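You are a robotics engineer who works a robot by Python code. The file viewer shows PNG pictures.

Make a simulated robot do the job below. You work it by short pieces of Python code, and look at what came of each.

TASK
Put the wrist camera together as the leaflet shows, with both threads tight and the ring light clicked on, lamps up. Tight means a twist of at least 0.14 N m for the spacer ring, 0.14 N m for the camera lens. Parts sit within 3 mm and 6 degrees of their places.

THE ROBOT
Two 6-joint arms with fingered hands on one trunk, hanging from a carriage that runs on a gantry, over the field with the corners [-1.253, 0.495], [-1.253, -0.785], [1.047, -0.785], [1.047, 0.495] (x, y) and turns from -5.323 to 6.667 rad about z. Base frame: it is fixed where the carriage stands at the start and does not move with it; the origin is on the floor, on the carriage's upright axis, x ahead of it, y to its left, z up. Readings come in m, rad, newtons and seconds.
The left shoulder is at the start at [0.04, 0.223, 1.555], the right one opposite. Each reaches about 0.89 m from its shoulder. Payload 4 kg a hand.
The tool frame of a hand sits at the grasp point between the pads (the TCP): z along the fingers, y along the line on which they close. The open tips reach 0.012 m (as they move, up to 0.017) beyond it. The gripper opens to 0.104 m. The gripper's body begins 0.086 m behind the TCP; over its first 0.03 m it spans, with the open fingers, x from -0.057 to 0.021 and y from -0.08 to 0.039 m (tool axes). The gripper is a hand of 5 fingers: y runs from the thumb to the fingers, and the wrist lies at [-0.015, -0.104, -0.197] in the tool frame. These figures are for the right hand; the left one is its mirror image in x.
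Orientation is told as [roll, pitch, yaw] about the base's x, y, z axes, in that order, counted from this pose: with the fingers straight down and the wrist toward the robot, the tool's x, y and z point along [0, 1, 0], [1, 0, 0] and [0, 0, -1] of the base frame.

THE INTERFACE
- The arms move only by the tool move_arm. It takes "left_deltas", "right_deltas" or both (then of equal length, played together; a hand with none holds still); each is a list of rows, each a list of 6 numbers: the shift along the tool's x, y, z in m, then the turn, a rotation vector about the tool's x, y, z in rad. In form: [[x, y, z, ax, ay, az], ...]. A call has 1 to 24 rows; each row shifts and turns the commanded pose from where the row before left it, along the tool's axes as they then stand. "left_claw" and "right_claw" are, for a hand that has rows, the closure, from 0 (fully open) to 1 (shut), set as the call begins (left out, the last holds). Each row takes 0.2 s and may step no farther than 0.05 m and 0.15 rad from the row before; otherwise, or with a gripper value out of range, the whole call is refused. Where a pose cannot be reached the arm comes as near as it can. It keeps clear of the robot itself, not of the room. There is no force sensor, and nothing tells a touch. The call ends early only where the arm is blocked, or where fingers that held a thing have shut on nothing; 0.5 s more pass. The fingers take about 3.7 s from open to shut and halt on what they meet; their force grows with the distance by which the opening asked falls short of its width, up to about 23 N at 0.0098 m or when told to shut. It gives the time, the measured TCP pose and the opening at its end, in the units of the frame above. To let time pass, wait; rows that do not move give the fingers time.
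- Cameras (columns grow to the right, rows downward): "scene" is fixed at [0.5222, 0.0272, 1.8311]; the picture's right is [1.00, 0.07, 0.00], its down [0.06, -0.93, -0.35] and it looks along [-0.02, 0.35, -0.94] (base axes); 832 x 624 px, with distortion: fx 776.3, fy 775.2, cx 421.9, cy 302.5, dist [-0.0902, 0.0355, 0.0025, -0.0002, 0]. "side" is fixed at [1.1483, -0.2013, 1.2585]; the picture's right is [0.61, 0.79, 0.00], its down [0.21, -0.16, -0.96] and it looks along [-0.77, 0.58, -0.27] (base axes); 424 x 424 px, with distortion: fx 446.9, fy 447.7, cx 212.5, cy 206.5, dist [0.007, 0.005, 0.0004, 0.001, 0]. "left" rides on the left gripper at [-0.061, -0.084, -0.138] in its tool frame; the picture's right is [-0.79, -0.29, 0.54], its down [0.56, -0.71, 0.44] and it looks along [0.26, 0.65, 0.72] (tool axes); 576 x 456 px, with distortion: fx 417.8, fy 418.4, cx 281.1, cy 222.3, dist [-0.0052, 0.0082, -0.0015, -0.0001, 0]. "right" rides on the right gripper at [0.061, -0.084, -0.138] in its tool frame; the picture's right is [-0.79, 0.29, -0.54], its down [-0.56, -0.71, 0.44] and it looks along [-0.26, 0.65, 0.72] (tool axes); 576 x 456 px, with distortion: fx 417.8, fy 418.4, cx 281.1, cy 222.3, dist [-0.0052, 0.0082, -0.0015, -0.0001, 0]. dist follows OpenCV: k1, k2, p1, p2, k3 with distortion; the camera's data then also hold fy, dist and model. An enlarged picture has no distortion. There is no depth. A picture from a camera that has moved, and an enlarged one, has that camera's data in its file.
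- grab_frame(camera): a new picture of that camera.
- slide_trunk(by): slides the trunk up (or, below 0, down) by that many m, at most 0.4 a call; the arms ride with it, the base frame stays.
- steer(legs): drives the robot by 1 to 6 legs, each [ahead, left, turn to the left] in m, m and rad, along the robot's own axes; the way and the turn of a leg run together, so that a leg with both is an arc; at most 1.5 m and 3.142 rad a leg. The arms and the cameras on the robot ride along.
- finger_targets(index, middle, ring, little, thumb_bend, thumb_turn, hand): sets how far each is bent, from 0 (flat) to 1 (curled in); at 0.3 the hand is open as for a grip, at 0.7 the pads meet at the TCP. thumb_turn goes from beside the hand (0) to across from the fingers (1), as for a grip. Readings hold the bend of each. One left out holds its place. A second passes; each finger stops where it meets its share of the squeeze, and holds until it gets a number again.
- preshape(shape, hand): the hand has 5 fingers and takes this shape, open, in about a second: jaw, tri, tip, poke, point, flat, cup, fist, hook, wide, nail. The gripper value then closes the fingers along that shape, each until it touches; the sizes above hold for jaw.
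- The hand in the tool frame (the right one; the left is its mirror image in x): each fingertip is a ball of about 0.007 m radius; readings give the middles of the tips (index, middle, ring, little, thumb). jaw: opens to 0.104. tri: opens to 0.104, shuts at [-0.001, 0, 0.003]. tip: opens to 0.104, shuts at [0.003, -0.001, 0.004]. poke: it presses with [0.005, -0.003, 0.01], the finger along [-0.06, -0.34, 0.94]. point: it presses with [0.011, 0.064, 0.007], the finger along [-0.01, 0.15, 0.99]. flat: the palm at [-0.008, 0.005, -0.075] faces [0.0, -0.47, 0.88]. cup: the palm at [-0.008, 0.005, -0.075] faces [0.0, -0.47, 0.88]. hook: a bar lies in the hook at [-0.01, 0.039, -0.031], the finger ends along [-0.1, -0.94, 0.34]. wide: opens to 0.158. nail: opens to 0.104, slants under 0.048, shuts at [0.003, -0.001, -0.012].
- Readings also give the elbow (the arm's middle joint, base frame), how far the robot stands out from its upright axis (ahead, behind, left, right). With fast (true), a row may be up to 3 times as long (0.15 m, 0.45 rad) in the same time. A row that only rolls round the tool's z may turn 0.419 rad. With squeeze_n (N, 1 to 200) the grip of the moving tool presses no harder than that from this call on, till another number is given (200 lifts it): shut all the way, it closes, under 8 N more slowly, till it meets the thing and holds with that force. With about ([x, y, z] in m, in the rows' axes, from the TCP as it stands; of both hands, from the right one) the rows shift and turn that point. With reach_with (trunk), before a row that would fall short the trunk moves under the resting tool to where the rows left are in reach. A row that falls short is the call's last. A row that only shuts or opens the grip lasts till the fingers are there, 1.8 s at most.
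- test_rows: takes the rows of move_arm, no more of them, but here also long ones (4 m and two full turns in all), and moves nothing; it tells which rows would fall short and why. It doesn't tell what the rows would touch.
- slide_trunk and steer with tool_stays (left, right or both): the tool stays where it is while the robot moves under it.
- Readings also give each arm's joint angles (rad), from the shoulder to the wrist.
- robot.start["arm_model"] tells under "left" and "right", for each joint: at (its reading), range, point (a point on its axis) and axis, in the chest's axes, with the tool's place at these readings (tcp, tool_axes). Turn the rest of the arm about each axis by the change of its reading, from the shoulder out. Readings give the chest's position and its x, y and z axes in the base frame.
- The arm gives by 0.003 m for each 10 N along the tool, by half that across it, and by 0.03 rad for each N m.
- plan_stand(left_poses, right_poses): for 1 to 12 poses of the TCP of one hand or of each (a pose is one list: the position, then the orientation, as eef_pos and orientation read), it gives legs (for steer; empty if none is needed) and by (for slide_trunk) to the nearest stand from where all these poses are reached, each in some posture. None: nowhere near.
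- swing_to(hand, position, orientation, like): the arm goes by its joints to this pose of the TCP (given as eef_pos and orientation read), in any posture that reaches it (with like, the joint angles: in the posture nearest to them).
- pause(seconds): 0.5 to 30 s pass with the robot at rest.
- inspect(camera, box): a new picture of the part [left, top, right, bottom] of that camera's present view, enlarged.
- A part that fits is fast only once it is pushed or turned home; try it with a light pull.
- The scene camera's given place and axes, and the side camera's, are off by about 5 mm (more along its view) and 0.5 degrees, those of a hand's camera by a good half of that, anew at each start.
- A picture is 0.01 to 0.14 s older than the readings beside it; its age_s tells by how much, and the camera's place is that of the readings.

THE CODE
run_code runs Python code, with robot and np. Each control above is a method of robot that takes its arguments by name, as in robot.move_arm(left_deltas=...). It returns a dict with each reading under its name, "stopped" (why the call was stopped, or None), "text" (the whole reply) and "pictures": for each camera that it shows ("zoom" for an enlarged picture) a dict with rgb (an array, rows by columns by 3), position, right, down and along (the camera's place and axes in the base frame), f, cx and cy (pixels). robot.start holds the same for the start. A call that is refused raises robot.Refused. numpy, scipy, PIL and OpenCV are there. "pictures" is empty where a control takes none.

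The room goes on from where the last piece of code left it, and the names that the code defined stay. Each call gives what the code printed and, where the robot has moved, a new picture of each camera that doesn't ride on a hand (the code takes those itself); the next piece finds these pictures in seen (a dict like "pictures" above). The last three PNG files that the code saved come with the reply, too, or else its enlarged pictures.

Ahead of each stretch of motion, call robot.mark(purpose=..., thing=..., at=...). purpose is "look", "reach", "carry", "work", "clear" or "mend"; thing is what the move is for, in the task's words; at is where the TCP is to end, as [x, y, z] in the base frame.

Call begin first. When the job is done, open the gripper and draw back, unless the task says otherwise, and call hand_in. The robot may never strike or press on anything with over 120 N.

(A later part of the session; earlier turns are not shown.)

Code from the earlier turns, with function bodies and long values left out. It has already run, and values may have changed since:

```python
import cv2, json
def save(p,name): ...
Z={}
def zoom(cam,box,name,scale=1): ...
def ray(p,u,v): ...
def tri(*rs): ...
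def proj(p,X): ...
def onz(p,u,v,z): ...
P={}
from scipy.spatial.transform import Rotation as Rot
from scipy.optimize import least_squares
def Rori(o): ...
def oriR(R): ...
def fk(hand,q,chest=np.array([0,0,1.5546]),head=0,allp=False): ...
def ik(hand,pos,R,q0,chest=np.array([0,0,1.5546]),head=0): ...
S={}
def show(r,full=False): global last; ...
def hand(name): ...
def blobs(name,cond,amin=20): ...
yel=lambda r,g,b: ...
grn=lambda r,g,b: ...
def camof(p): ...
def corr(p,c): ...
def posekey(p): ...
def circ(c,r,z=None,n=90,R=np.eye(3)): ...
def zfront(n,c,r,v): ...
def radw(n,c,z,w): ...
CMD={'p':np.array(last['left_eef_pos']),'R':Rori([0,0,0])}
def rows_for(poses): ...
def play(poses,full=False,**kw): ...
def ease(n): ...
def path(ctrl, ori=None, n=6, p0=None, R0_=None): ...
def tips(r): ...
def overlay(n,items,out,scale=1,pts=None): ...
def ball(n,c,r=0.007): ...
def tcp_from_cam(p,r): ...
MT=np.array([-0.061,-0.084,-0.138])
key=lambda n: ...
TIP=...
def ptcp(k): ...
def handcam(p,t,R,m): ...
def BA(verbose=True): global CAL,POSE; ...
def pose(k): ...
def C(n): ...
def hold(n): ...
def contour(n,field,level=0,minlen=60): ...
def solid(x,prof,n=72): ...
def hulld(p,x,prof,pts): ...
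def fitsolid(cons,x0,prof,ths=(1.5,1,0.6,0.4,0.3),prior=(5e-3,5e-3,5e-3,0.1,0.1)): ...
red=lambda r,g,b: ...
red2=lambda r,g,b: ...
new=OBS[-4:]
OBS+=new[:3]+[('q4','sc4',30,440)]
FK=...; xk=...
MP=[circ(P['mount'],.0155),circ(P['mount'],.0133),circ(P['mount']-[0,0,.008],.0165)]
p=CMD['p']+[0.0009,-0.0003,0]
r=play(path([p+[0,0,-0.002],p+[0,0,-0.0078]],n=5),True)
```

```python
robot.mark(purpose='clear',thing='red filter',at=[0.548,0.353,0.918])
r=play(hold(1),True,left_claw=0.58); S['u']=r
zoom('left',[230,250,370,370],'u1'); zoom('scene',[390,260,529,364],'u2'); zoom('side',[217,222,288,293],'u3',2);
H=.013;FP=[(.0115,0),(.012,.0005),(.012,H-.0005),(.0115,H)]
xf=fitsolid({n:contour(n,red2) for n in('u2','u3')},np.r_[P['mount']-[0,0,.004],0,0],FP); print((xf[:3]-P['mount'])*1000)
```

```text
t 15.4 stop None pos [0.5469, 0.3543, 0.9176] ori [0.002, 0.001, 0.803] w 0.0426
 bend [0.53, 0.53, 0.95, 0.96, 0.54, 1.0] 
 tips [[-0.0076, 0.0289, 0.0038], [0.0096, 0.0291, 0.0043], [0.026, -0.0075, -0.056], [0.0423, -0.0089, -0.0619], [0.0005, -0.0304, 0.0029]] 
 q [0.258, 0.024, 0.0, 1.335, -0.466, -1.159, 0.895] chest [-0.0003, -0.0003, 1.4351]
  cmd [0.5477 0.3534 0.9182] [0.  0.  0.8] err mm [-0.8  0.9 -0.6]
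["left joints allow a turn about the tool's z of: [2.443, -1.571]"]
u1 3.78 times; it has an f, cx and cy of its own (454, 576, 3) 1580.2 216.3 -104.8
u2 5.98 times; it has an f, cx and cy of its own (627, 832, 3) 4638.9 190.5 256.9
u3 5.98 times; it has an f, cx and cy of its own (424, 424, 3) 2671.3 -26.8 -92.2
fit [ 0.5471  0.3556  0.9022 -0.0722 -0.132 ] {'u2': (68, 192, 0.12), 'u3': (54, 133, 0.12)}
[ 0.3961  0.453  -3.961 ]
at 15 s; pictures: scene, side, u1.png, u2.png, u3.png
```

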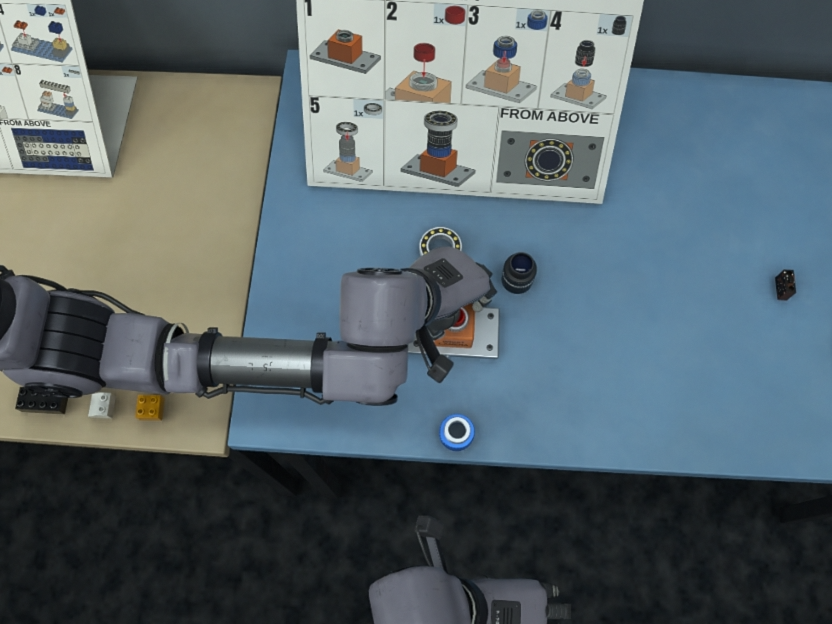

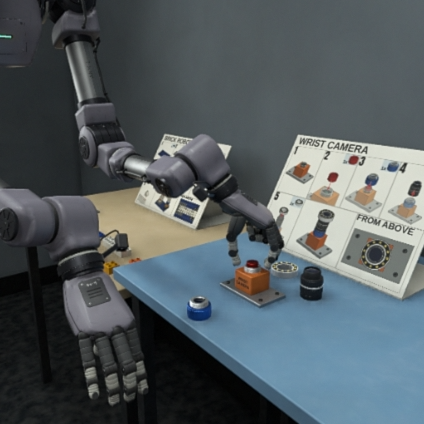

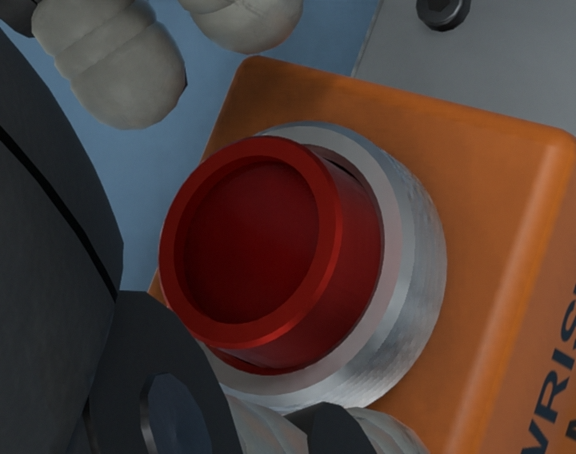

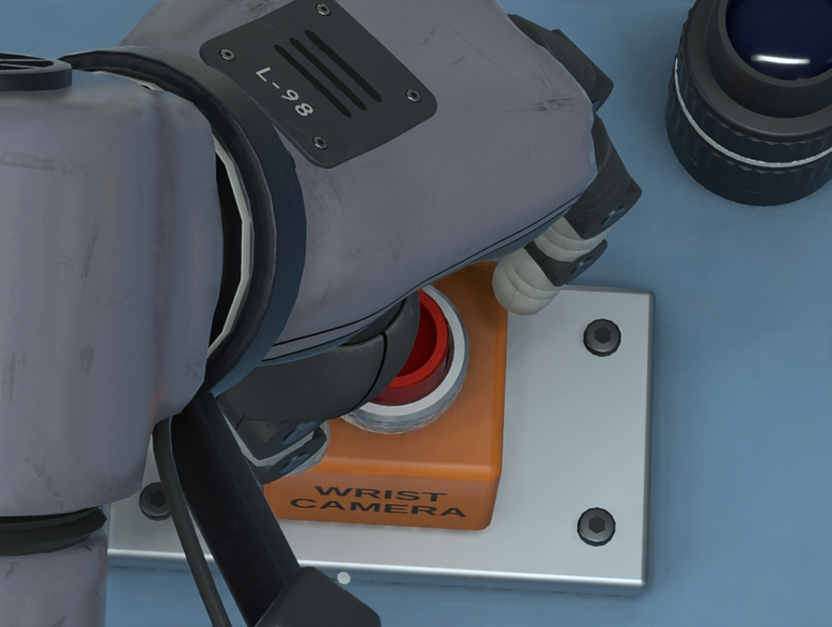

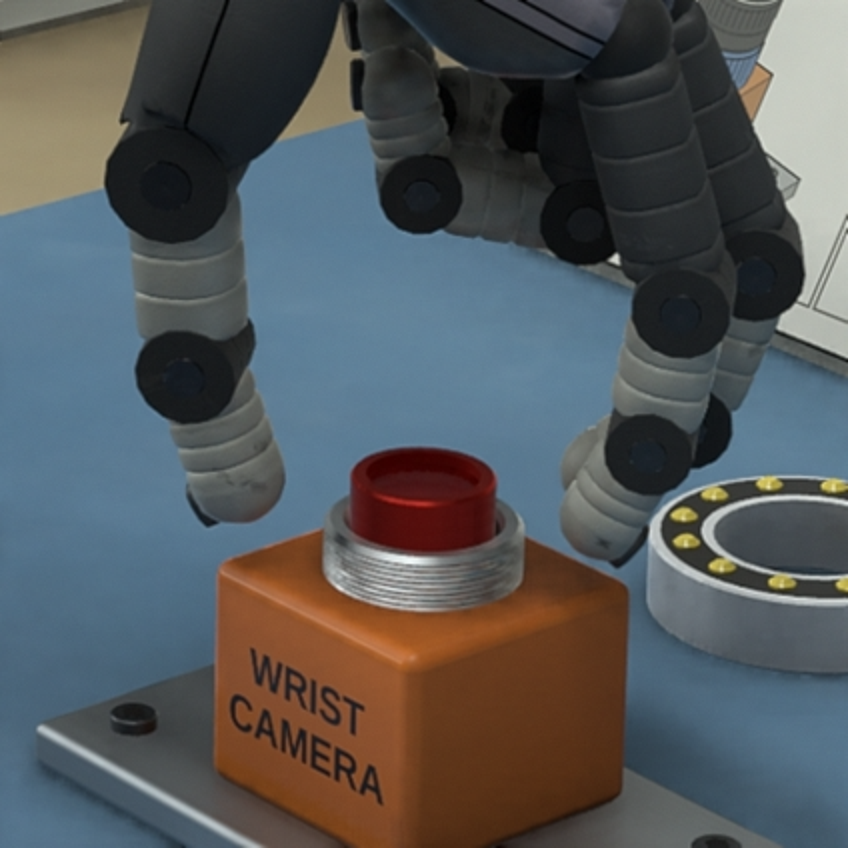

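```python
G=np.array([0.0017,-0.0005,0])
ys=-0.15
tg=P['spacer']-Rori([0,0,ys])@G
robot.mark(purpose='reach',thing='spacer ring',at=[float(tg[0]),float(tg[1]),0.867])
ps=path([[0.5477,0.3534,0.965],[0.55,0.32,0.975],[tg[0],tg[1],0.95],[tg[0],tg[1],0.90]],[0,0,ys],n=10)
print(np.array([np.r_[p,p+R@MT] for p,R in ps])); print(robot.test_rows(left_deltas=rows_for(ps))['text'])
r=play(ps,True,left_claw=0.40); S['v']=r
hand('v0'); zoom('left',[240,260,390,400],'v1'); zoom('side',[165,255,236,326],'v3',2);
```

```text
[[0.5477 0.3529 0.9272 0.528  0.2509 1.0652]
 [0.548  0.3496 0.9391 0.5205 0.2495 1.0771]
 [0.5486 0.3406 0.9505 0.5111 0.2438 1.0885]
 [0.5498 0.3233 0.9576 0.501  0.2317 1.0956]
 [0.5515 0.298  0.958  0.4914 0.2134 1.096 ]
 [0.5535 0.269  0.9512 0.483  0.1928 1.0892]
 [0.5552 0.243  0.9387 0.4762 0.1757 1.0767]
 [0.5564 0.2256 0.9237 0.4709 0.1667 1.0617]
 [0.5569 0.2178 0.9098 0.4672 0.1656 1.0478]
 [0.557  0.2163 0.9    0.4649 0.1685 1.038 ]]
every row is in reach
left fingertips at the last pose, as now bent (base frame): [[0.585, 0.204, 0.896], [0.588, 0.222, 0.896], [0.555, 0.243, 0.956], [0.555, 0.26, 0.962], [0.528, 0.221, 0.897]]
t 18.0 stop None pos [0.5583, 0.2164, 0.9014] ori [-0.002, 0.001, -0.15] w 0.0652
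 bend [0.46, 0.46, 0.95, 0.96, 0.44, 0.99] 
 tips [[-0.0088, 0.0375, 0.0041], [0.0098, 0.0378, 0.0029], [0.026, -0.0075, -0.056], [0.0423, -0.0089, -0.0619], [-0.0003, -0.0397, 0.0026]] 
 q [0.225, -0.091, 0.0, 1.431, 0.009, -1.019, -0.159] chest [-0.0003, -0.0004, 1.4351]
  cmd [0.557  0.2163 0.9   ] [ 0.    0.   -0.15] err mm [1.257  0.1186 1.4   ]
["left joints allow a turn about the tool's z of: [1.571, -0.349]"]
v1 3.24 times; it has an f, cx and cy of its own (454, 576, 3) 1353.0 177.9 -122.1
v3 5.98 times; it has an f, cx and cy of its own (424, 424, 3) 2671.3 283.7 -288.9
at 18 s; pictures: scene, side, v0.png, v1.png, v3.png
```

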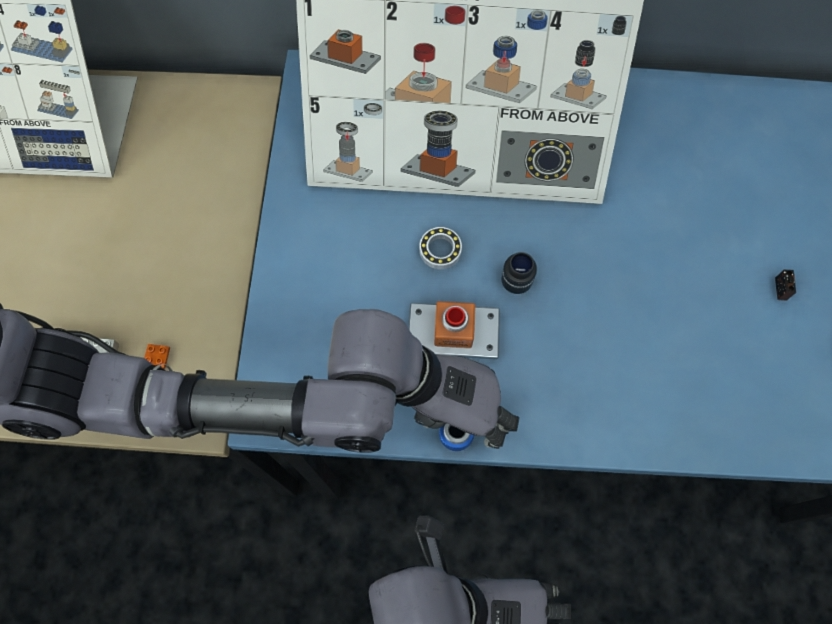

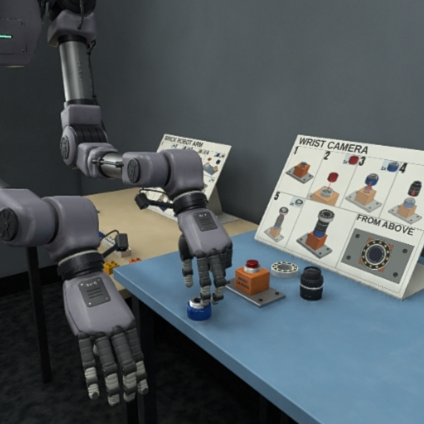

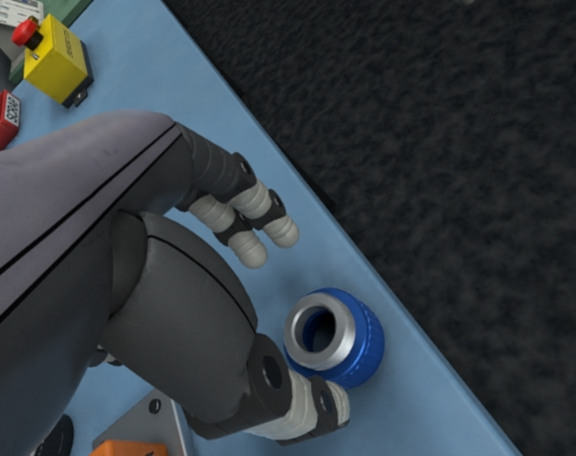

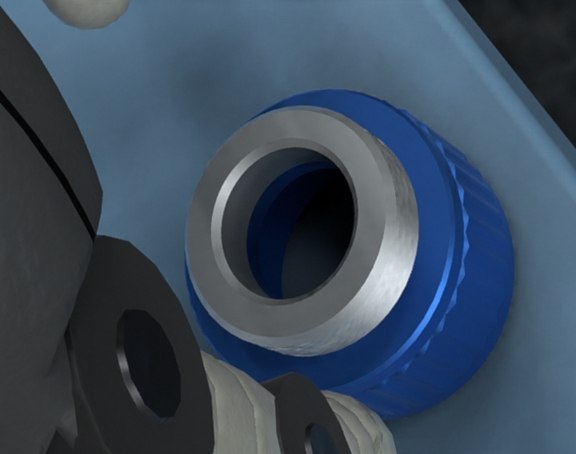

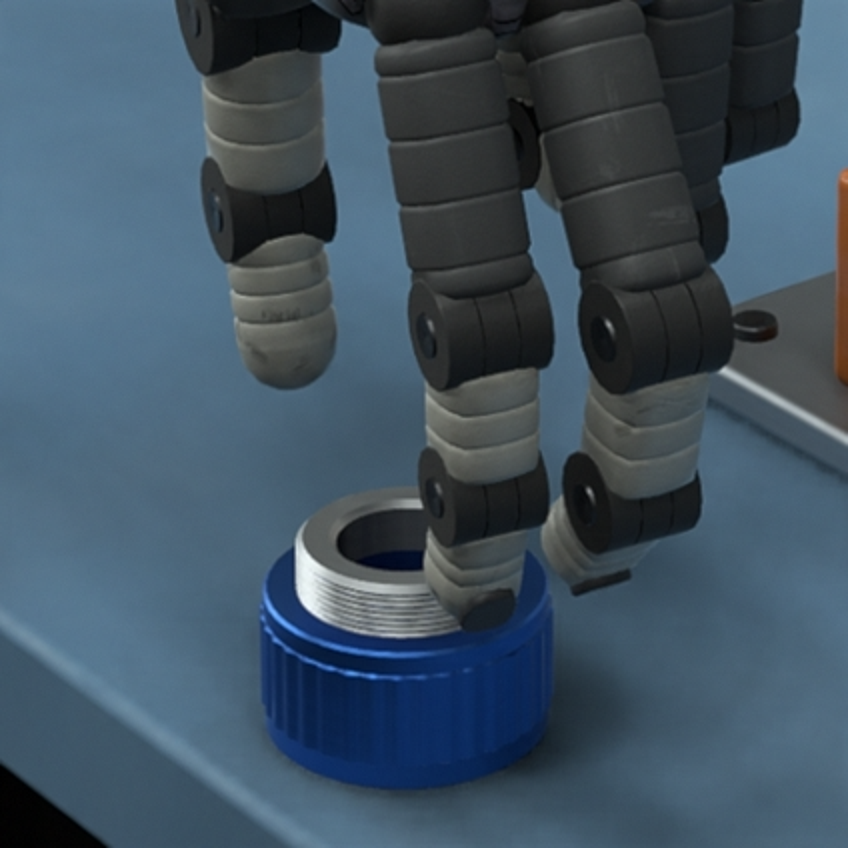

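```python
print(proj(C('v1'),P['spacer']))
OBS+=[('v1','spacer',284,221.5)]; TIP+=[('v3',4,144,171)]
BA(False); t,R=POSE['v']; print(t,oriR(R),P['spacer'],P['mount'],'spacer in tool',R.T@(P['spacer']-t))
zoom('scene',[390,260,529,364],'v2'); zoom('side',[217,222,288,293],'v4',2);
ft=P['mount']+[0,0,.008]
overlay('v2',[circ(ft,.0115),circ(P['mount'],.0155)],'a.png');overlay('v4',[circ(ft,.0115),circ(P['mount'],.0155)],'b.png',2)
```

```text
[282.9044 217.7511]
[0.5585 0.2169 0.8999] [-0.0031  0.0002 -0.1496] [0.5557 0.2184 0.8798] [0.5461 0.3552 0.9064] spacer in tool [ 0.0011 -0.003   0.0201]
v2 5.98 times; it has an f, cx and cy of its own (627, 832, 3) 4638.9 190.5 256.9
v4 5.98 times; it has an f, cx and cy of its own (424, 424, 3) 2671.3 -26.8 -92.2
at 18 s; pictures: v4.png, a.png, b.png
```

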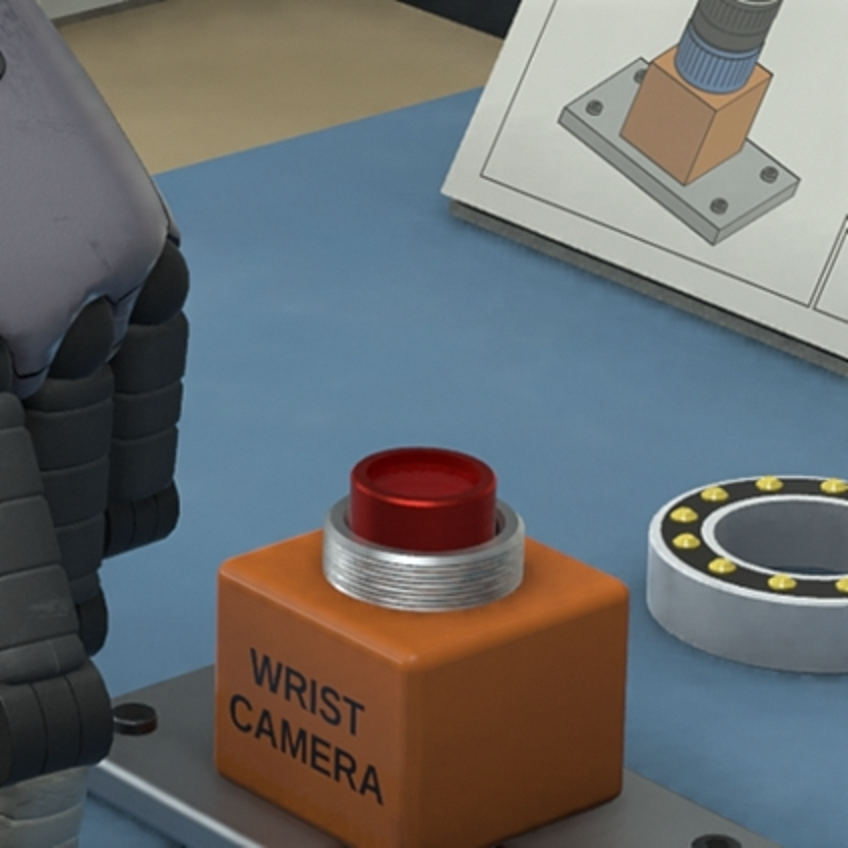

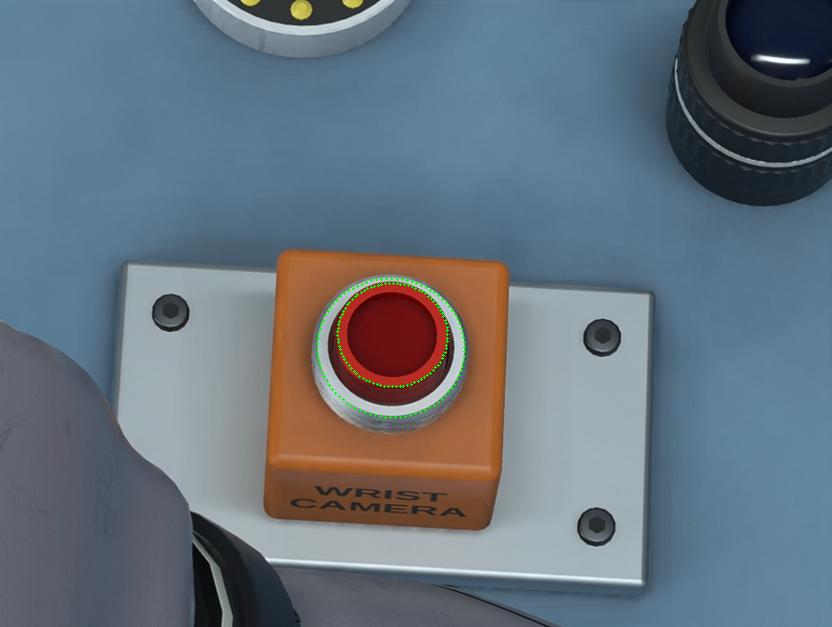

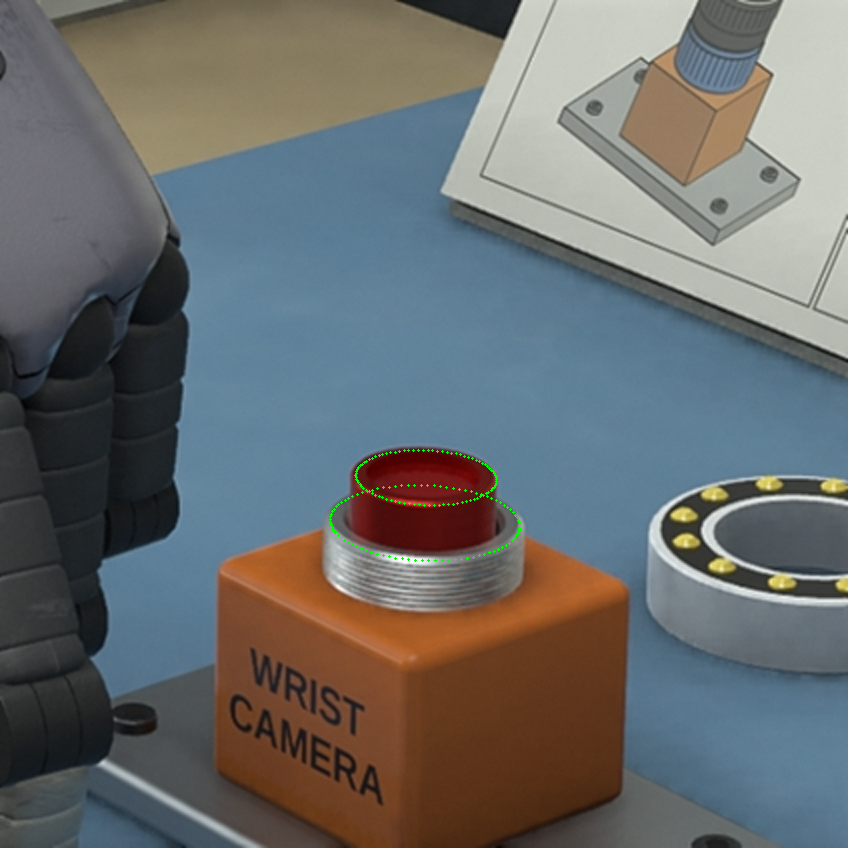

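```python
p=CMD['p']+CMD['R']@[-0.0002,-0.002,0]
r=play(path([[p[0],p[1],0.89],[p[0],p[1],0.8672]],n=5))
r=play(hold(1),True,left_claw=1.0,squeeze_n=12); S['w']=r
hand('w0'); zoom('left',[205,240,365,366],'w1'); zoom('side',[165,255,236,326],'w3',2);
```

```text
t 19.5 stop None pos [0.5551, 0.2168, 0.8679] ori [-0.004, 0.002, -0.15] w 0.0652
  cmd [0.555  0.2164 0.8672] [ 0.    0.   -0.15] err mm [0.0645 0.4175 0.7   ]
["left joints allow a turn about the tool's z of: [1.396, -0.524]"]
t 21.6 stop None pos [0.5552, 0.216, 0.8683] ori [-0.004, 0.002, -0.15] w 0.0353
 bend [0.58, 0.58, 0.98, 0.99, 0.56, 1.0] 
 tips [[-0.0079, 0.0227, 0.0044], [0.01, 0.0221, 0.004], [0.0261, -0.0071, -0.0597], [0.042, -0.0089, -0.0658], [0.0001, -0.0288, 0.003]] 
 q [0.222, -0.086, 0.0, 1.332, 0.017, -0.915, -0.162] chest [-0.0003, -0.0003, 1.4351]
  cmd [0.555  0.2164 0.8672] [ 0.    0.   -0.15] err mm [ 0.1645 -0.3825  1.1   ]
["left joints allow a turn about the tool's z of: [1.396, -0.524]"]
w1 3.59 times; it has an f, cx and cy of its own (454, 576, 3) 1501.8 273.8 -63.1
w3 5.98 times; it has an f, cx and cy of its own (424, 424, 3) 2671.3 283.7 -288.9
at 22 s; pictures: scene, side, w0.png, w1.png, w3.png
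```

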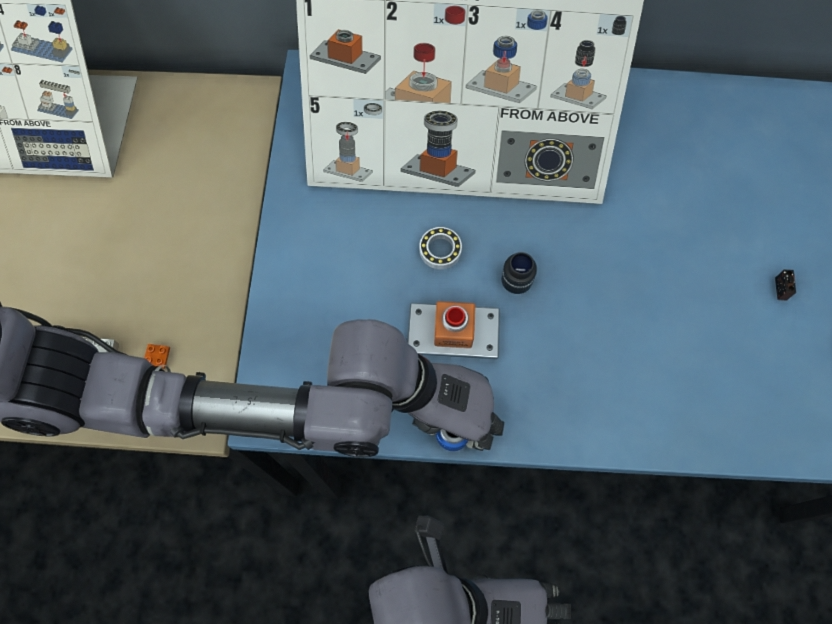

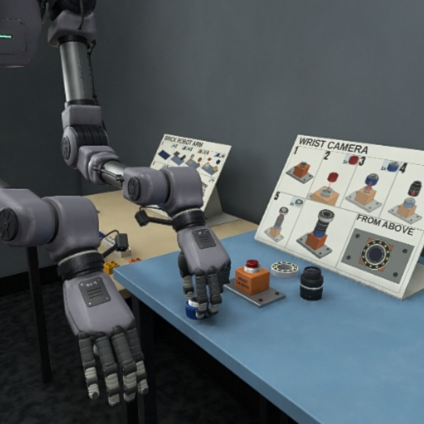

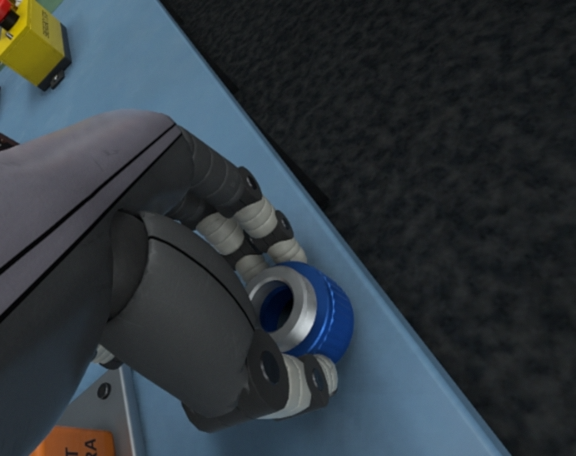

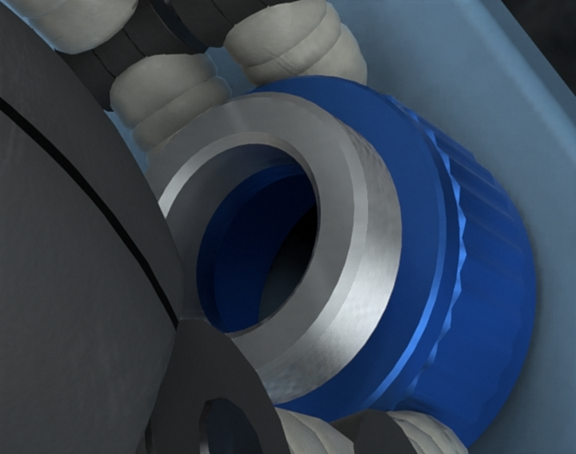

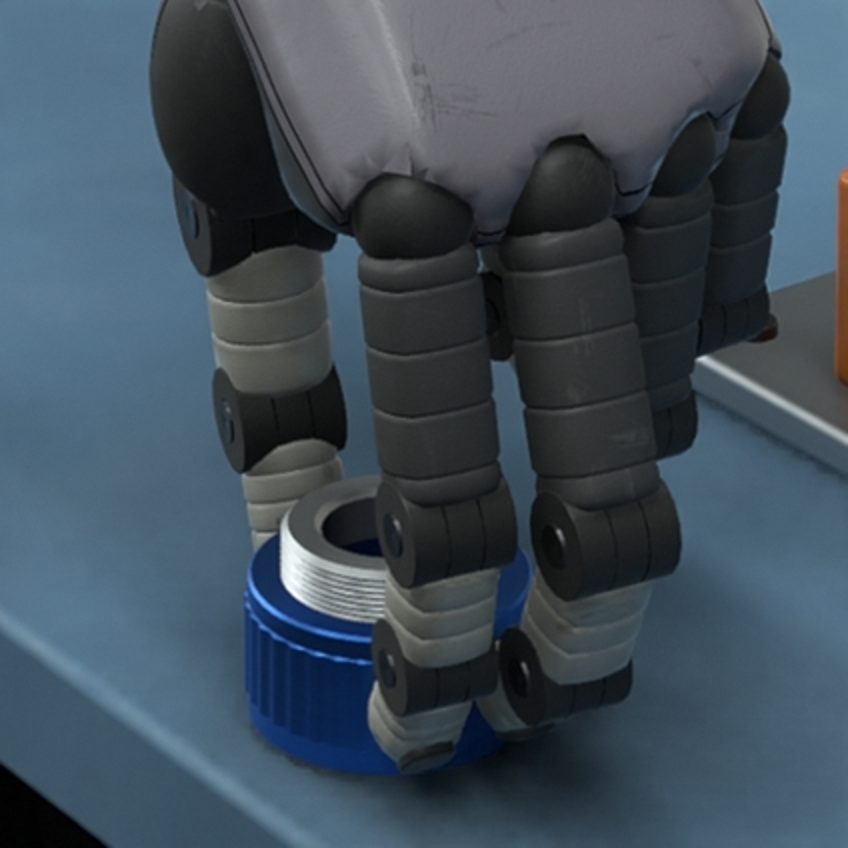

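```python
def inside(poly,r,h):
    from matplotlib.path import Path
    return Path(poly).contains_points(np.c_[r.ravel(),h.ravel()]).reshape(r.shape)
def inpoly(poly,r,h):
    poly=np.array(poly); ins=np.zeros(r.shape,bool)
    for (r1,h1),(r2,h2) in zip(poly,np.roll(poly,-1,0)):
        if h1!=h2: ins^=((h1>h)!=(h2>h))&(r<(r2-r1)*(h-h1)/(h2-h1)+r1)
    return ins
def model_pts(p,x,M,n=90):
    # visible edge points (local) with local tangents
    R=Rot.from_rotvec([x[3],x[4],0]).as_matrix(); c=R.T@(p['position']-x[:3])
    a=np.linspace(0,2*np.pi,n,endpoint=False); X=[];T=[]
    for r,h in M['circ']:
        X.append(np.c_[r*np.cos(a),r*np.sin(a),0*a+h]);T.append(np.c_[-np.sin(a),np.cos(a),0*a])
    for r,h1,h2 in M['cyl']:
        for s in(-1,1):
            b=np.arctan2(c[1],c[0])+s*np.arccos(r/np.hypot(c[0],c[1])); hs=np.arange(h1+.0005,h2,.0008)
            X.append(np.c_[0*hs+r*np.cos(b),0*hs+r*np.sin(b),hs]);T.append(np.tile([0,0,1.],(len(hs),1)))
    X=np.concatenate(X);T=np.concatenate(T); d=c-X; d/=np.linalg.norm(d,axis=1)[:,None]
    Q=X[:,None]+d[:,None]*np.arange(.0015,.08,.0007)[None,:,None]
    vis=~inpoly(M['poly'],np.hypot(Q[...,0],Q[...,1]),Q[...,2]).any(1)
    return X[vis],T[vis]
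def w(x,X): return x[:3]+X@Rot.from_rotvec([x[3],x[4],0]).as_matrix().T
def fitedges(names,x0,M,rng=(2.0,1.2,0.8,0.5,0.4,0.4),prior=(5e-3,5e-3,5e-3,0.1,0.1),masks={},gmin=3,quiet=False,cams=None):
    x=np.array(x0,float); cams=cams or {n:C(n) for n in names}
    ims={n:cv2.GaussianBlur(np.sqrt(np.asarray(Z[n]['rgb']).astype(np.float32)*128),(0,0),0.8) for n in names}
    for rg in rng:
        D=[]
        for n in names:
            p=cams[n]; X,T=model_pts(p,x,M); uv=proj(p,w(x,X)); t=proj(p,w(x,X+T*1e-4))-uv; t/=np.linalg.norm(t,axis=1)[:,None]; nr=np.c_[-t[:,1],t[:,0]]
            k=p['f']/((x[:3]-p['position'])@p['along'])/1000
            s=np.arange(-max(rg*k,2),max(rg*k,2)+.01,0.25); Q=(uv[:,None]+nr[:,None]*s[None,:,None])
            def smp(Q):
                return sum(cv2.remap(ims[n],(Q[...,0]+j*t[:,None,0]).astype(np.float32),(Q[...,1]+j*t[:,None,1]).astype(np.float32),cv2.INTER_CUBIC,borderMode=cv2.BORDER_REPLICATE) for j in(-1.5,0,1.5))/3
            g=np.linalg.norm(smp(Q+nr[:,None]*.5)-smp(Q-nr[:,None]*.5),axis=2)
            gt=np.linalg.norm(smp(Q+t[:,None]*.5)-smp(Q-t[:,None]*.5),axis=2)
            j=g.argmax(1); i=np.arange(len(j)); Hh,W=ims[n].shape[:2]
            ok=(g[i,j]>gmin)&(j>0)&(j<len(s)-1)&(gt[i,j]<0.3*g[i,j])&(uv[:,0]>3)&(uv[:,0]<W-3)&(uv[:,1]>3)&(uv[:,1]<Hh-3)
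            for poly in masks.get(n,[]): ok&=~inpoly(poly,uv[:,0],uv[:,1])
            D.append((n,X[ok],Q[i,j][ok],nr[ok],k))
        rs=lambda y:[((proj(cams[n],w(y,X))-q)*nr).sum(1)/k for n,X,q,nr,k in D]
        f=lambda y:np.concatenate([r/0.15 for r in rs(y)])
        # IRLS
        for _ in range(4):
            wt=1/np.sqrt(1+(f(x)/(1+2*(rg>1)))**2)
            x=least_squares(lambda y:np.r_[f(y)*wt*0.3,(y-x0)/np.array(prior)],x,x_scale=[1e-3]*3+[.03]*2).x
    if not quiet: print('fit',x,{d[0]:(len(r),round(float(np.median(abs(r))),3)) for d,r in zip(D,rs(x))})
    return x
def ov(n,x,M,out,scale=2,extra=[]): overlay(n,[w(x,model_pts(C(n),x,M)[0])]+extra,out,scale)
mm=lambda L:[tuple(np.array(v)/1000) for v in L]
SP={'circ':mm([(10.7,30),(15.5,30),(16.5,29),(16.5,22),(20.8,22),(21.5,21.2),(21.5,0.6),(9.7,22)]),'cyl':mm([(16.5,22,29),(21.9,3,19)]),
    'poly':mm([(9.8,22),(9.8,29),(10.8,29.9),(15.4,29.9),(16.4,29),(16.4,21.9),(20.7,21.9),(21.4,21.2),(21.4,0.6),(17,0.6),(17,18)])}
xs0=np.r_[P['spacer']-[0,0,.030],0,0]
x=fitedges(['v1','m3','l3','t3','s3'],xs0,SP)
for n in['v1','m3','l3','t3','s3']: fitedges([n],xs0,SP,prior=(5e-3,5e-3,1e-4,.1,.1))
ov('v1',x,SP,'a.png')
xw=fitedges(['w1'],xs0+[-.003,0,0,0,0],SP,prior=(5e-3,5e-3,5e-4,.1,.1))
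ov('w1',xw,SP,'b.png')
```

```text
fit [0.5557 0.2185 0.8502 0.0002 0.0068] {'v1': (402, 0.135), 'm3': (404, 0.171), 'l3': (423, 0.151), 't3': (476, 0.157), 's3': (436, 0.155)}
fit [ 0.5558  0.2182  0.8499 -0.0082  0.008 ] {'v1': (409, 0.061)}
fit [ 0.5564  0.2185  0.8499 -0.0001  0.0005] {'m3': (397, 0.061)}
fit [0.556  0.2185 0.8499 0.0004 0.0096] {'l3': (422, 0.088)}
fit [ 0.5557  0.2184  0.8499 -0.0025 -0.0002] {'t3': (452, 0.054)}
fit [0.5552 0.2186 0.8499 0.0016 0.0007] {'s3': (432, 0.079)}
fit [ 0.5538  0.2175  0.8497 -0.038   0.0305] {'w1': (283, 0.1)}
at 22 s; pictures: a.png, b.png
```

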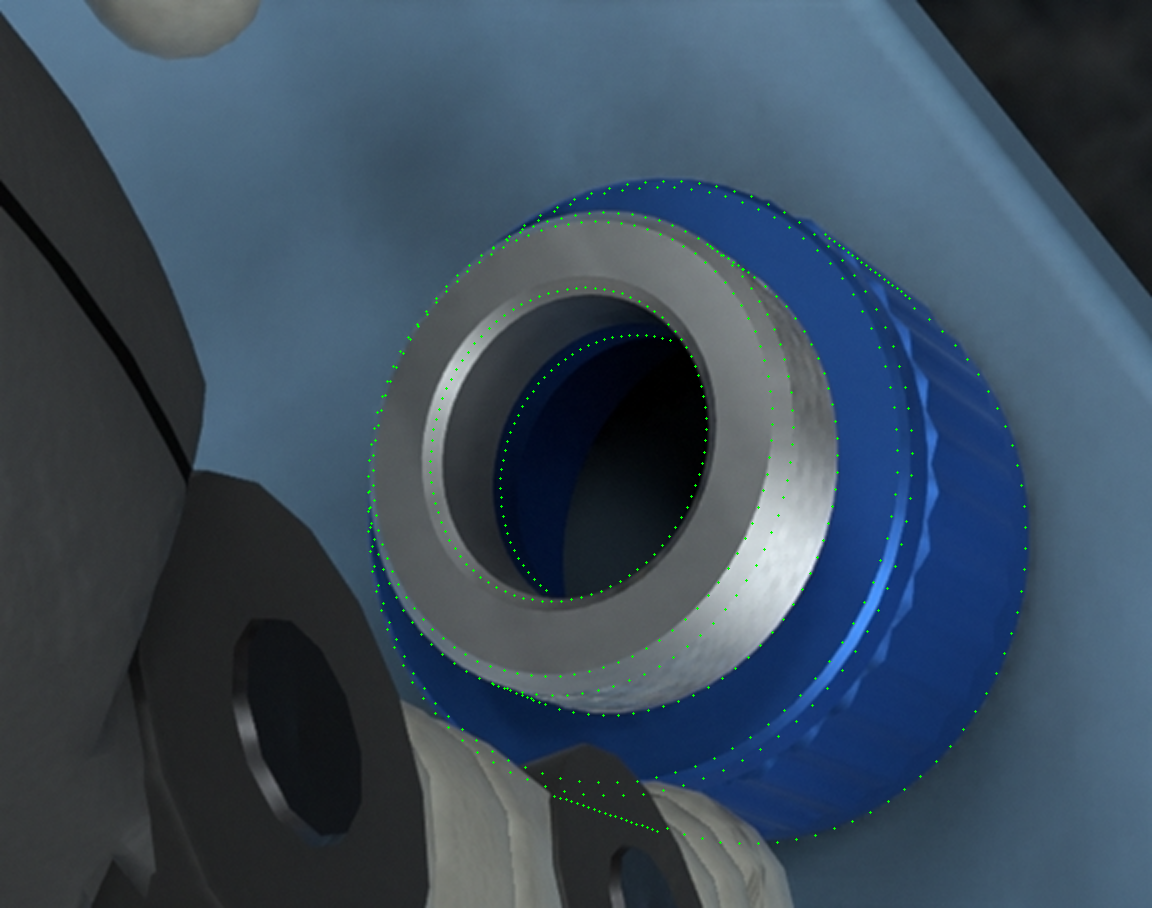

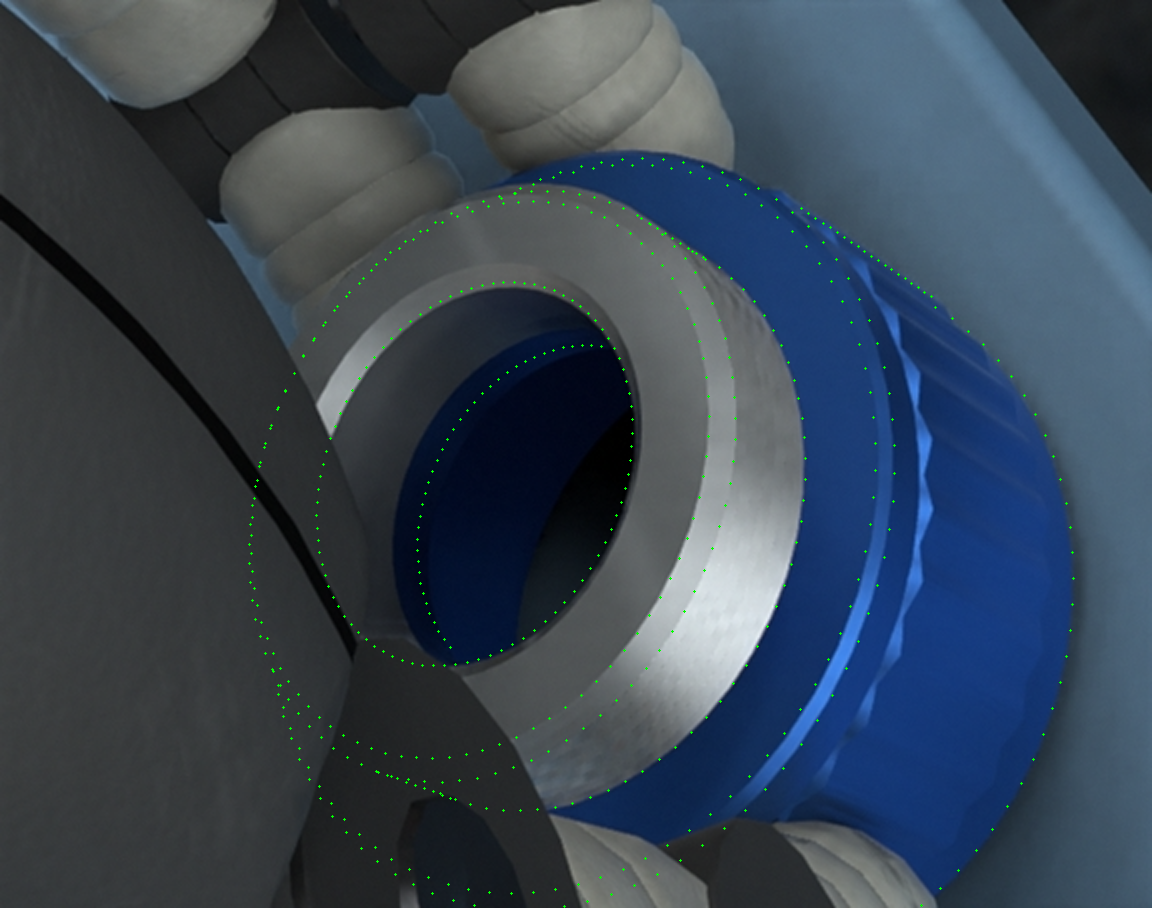

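```python
SP={'circ':mm([(11.5,30),(10.5,29),(15.5,30),(16.5,29),(16.5,22),(20.8,22),(21.5,21.2),(21.5,0.6),(10.5,22)]),'cyl':mm([(16.5,22,29),(21.9,3,19)]),
    'poly':mm([(10.6,22),(10.6,29),(11.6,29.9),(15.4,29.9),(16.4,29),(16.4,21.9),(20.7,21.9),(21.4,21.2),(21.4,0.6),(17,0.6),(17,18)])}
for n in['v1','m3','l3']: fitedges([n],xs0,SP)
xw=fitedges(['w1'],xs0+[-.003,0,0.001,0,0],SP)
fitedges(['w3'],xw,SP,prior=(5e-3,5e-3,5e-4,.1,.1))
ov('w1',xw,SP,'b.png')
def intool(x,k):
    t,R=pose(k); return R.T@(x[:3]-t),R.T@Rot.from_rotvec([x[3],x[4],0]).apply([0,0,1])
print(intool(xw,'w'))
```

```text
fit [ 0.5557  0.2181  0.8501 -0.0097  0.0109] {'v1': (563, 0.057)}
fit [0.5548 0.2189 0.8509 0.0018 0.0107] {'m3': (585, 0.062)}
fit [0.5551 0.2187 0.8507 0.0026 0.0153] {'l3': (603, 0.089)}
fit [ 0.5525  0.2172  0.8527 -0.0226  0.0205] {'w1': (392, 0.053)}
fit [ 0.5549  0.2156  0.8527 -0.021  -0.0042] {'w3': (303, 0.081)}
(array([ 0.0008, -0.0028,  0.0156]), array([ 0.0214,  0.0149, -0.9997]))
at 22 s; pictures: b.png
```

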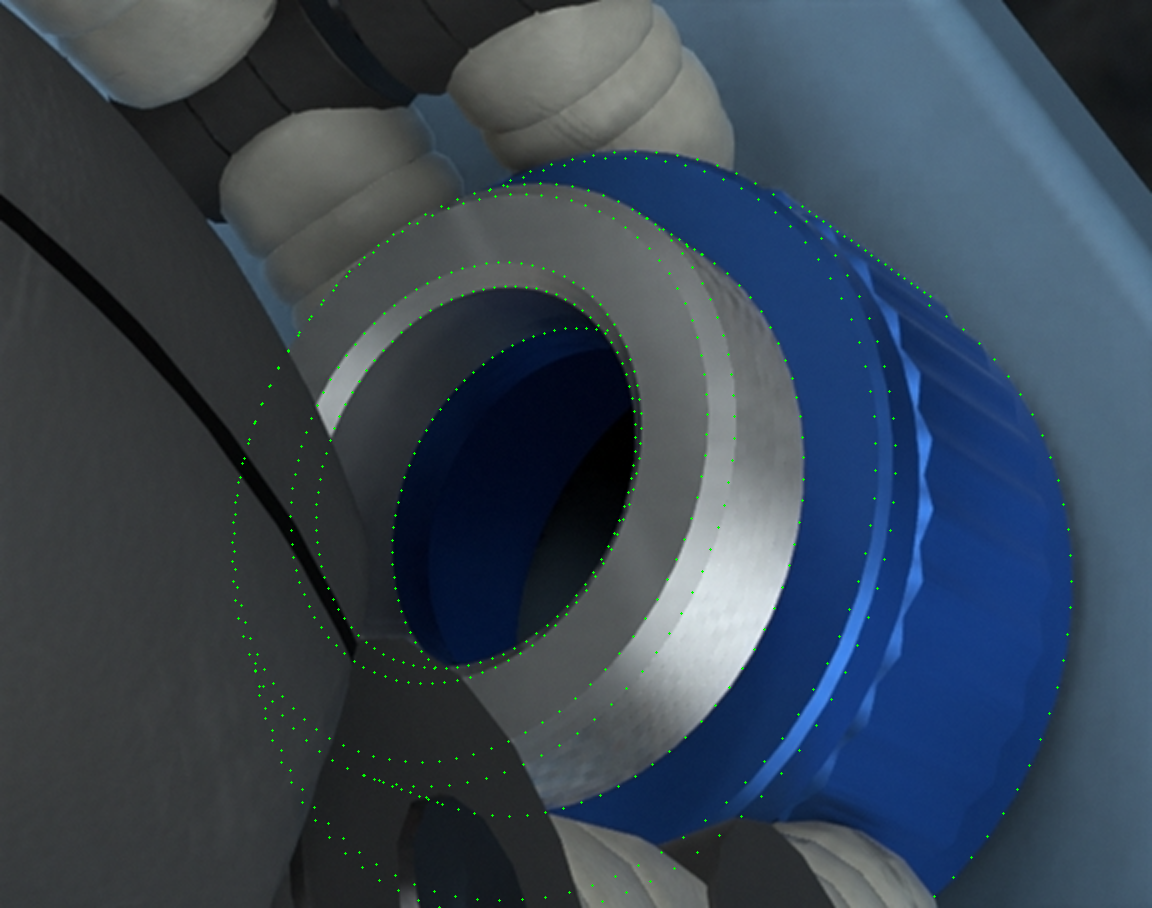

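```python
Y0=1.8; Gs=np.array([0.001,-0.0026,0.016]); AX=np.array([0.5463,0.3551])
tg=np.r_[AX,0.9185]-Rori([0,0,Y0])@Gs
robot.mark(purpose='carry',thing='spacer ring',at=[float(tg[0]),float(tg[1]),0.92])
c=CMD['p']
ps=path([c+[0,0,0.06],c+[0,0.06,0.10],tg+[0,0,0.03],tg],[0,0,Y0],n=18)
print(np.array([np.r_[p,p+R@MT] for p,R in ps])); tr=robot.test_rows(left_deltas=rows_for(ps))['text']; print(tr)
assert 'every row' in tr
r=play(ps,True); S['x']=r
hand('x0'); zoom('left',[205,240,385,382],'x1'); zoom('side',[217,222,288,293],'x3',2);
```

```text
[[0.555  0.2166 0.873  0.4652 0.1645 1.011 ]
 [0.555  0.2176 0.8808 0.4689 0.1596 1.0188]
 [0.555  0.2199 0.8903 0.4741 0.1549 1.0283]
 [0.5549 0.2243 0.901  0.481  0.1514 1.039 ]
 [0.5548 0.2311 0.9121 0.4898 0.1502 1.0501]
 [0.5545 0.2407 0.9231 0.5003 0.1521 1.0611]
 [0.554  0.2529 0.9332 0.5126 0.1577 1.0712]
 [0.5533 0.2673 0.9417 0.526  0.1671 1.0797]
 [0.5524 0.2831 0.9482 0.5402 0.18   1.0862]
 [0.5514 0.2993 0.9525 0.5546 0.1955 1.0905]
 [0.5503 0.3147 0.9544 0.5684 0.2124 1.0924]
 [0.5493 0.3283 0.9541 0.5812 0.2296 1.0921]
 [0.5484 0.3395 0.9521 0.5927 0.2456 1.0901]
 [0.5476 0.3478 0.9489 0.6026 0.2597 1.0869]
 [0.5471 0.3532 0.945  0.6107 0.2711 1.083 ]
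 [0.5468 0.3563 0.9409 0.6171 0.2798 1.0789]
 [0.5467 0.3576 0.9373 0.6219 0.286  1.0753]
 [0.5467 0.3579 0.9345 0.6252 0.2899 1.0725]]
every row is in reach
left fingertips at the last pose, as now bent (base frame): [[0.55, 0.382, 0.931], [0.533, 0.378, 0.931], [0.524, 0.346, 0.995], [0.508, 0.34, 1.001], [0.554, 0.33, 0.932]]
t 25.7 stop None pos [0.5469, 0.359, 0.9349] ori [-0.002, 0.0, 1.804] w 0.0328
 bend [0.58, 0.58, 1.0, 1.0, 0.57, 1.0] 
 tips [[-0.0066, 0.0217, 0.0036], [0.01, 0.0221, 0.004], [0.0277, -0.0039, -0.0659], [0.0433, -0.0071, -0.0713], [-0.0009, -0.0284, 0.003]] 
 q [0.555, -0.037, 0.0, 0.913, -0.656, -1.637, 1.838] chest [-0.0004, -0.0003, 1.4351]
  cmd [0.5467 0.3579 0.9345] [0.  0.  1.8] err mm [0.2169 1.1408 0.4   ]
["left joints allow a turn about the tool's z of: [3.491, -0.524]"]
x1 3.19 times; it has an f, cx and cy of its own (454, 576, 3) 1334.5 243.3 -56.5
x3 5.98 times; it has an f, cx and cy of its own (424, 424, 3) 2671.3 -26.8 -92.2
at 26 s; pictures: scene, side, x0.png, x1.png, x3.png
```

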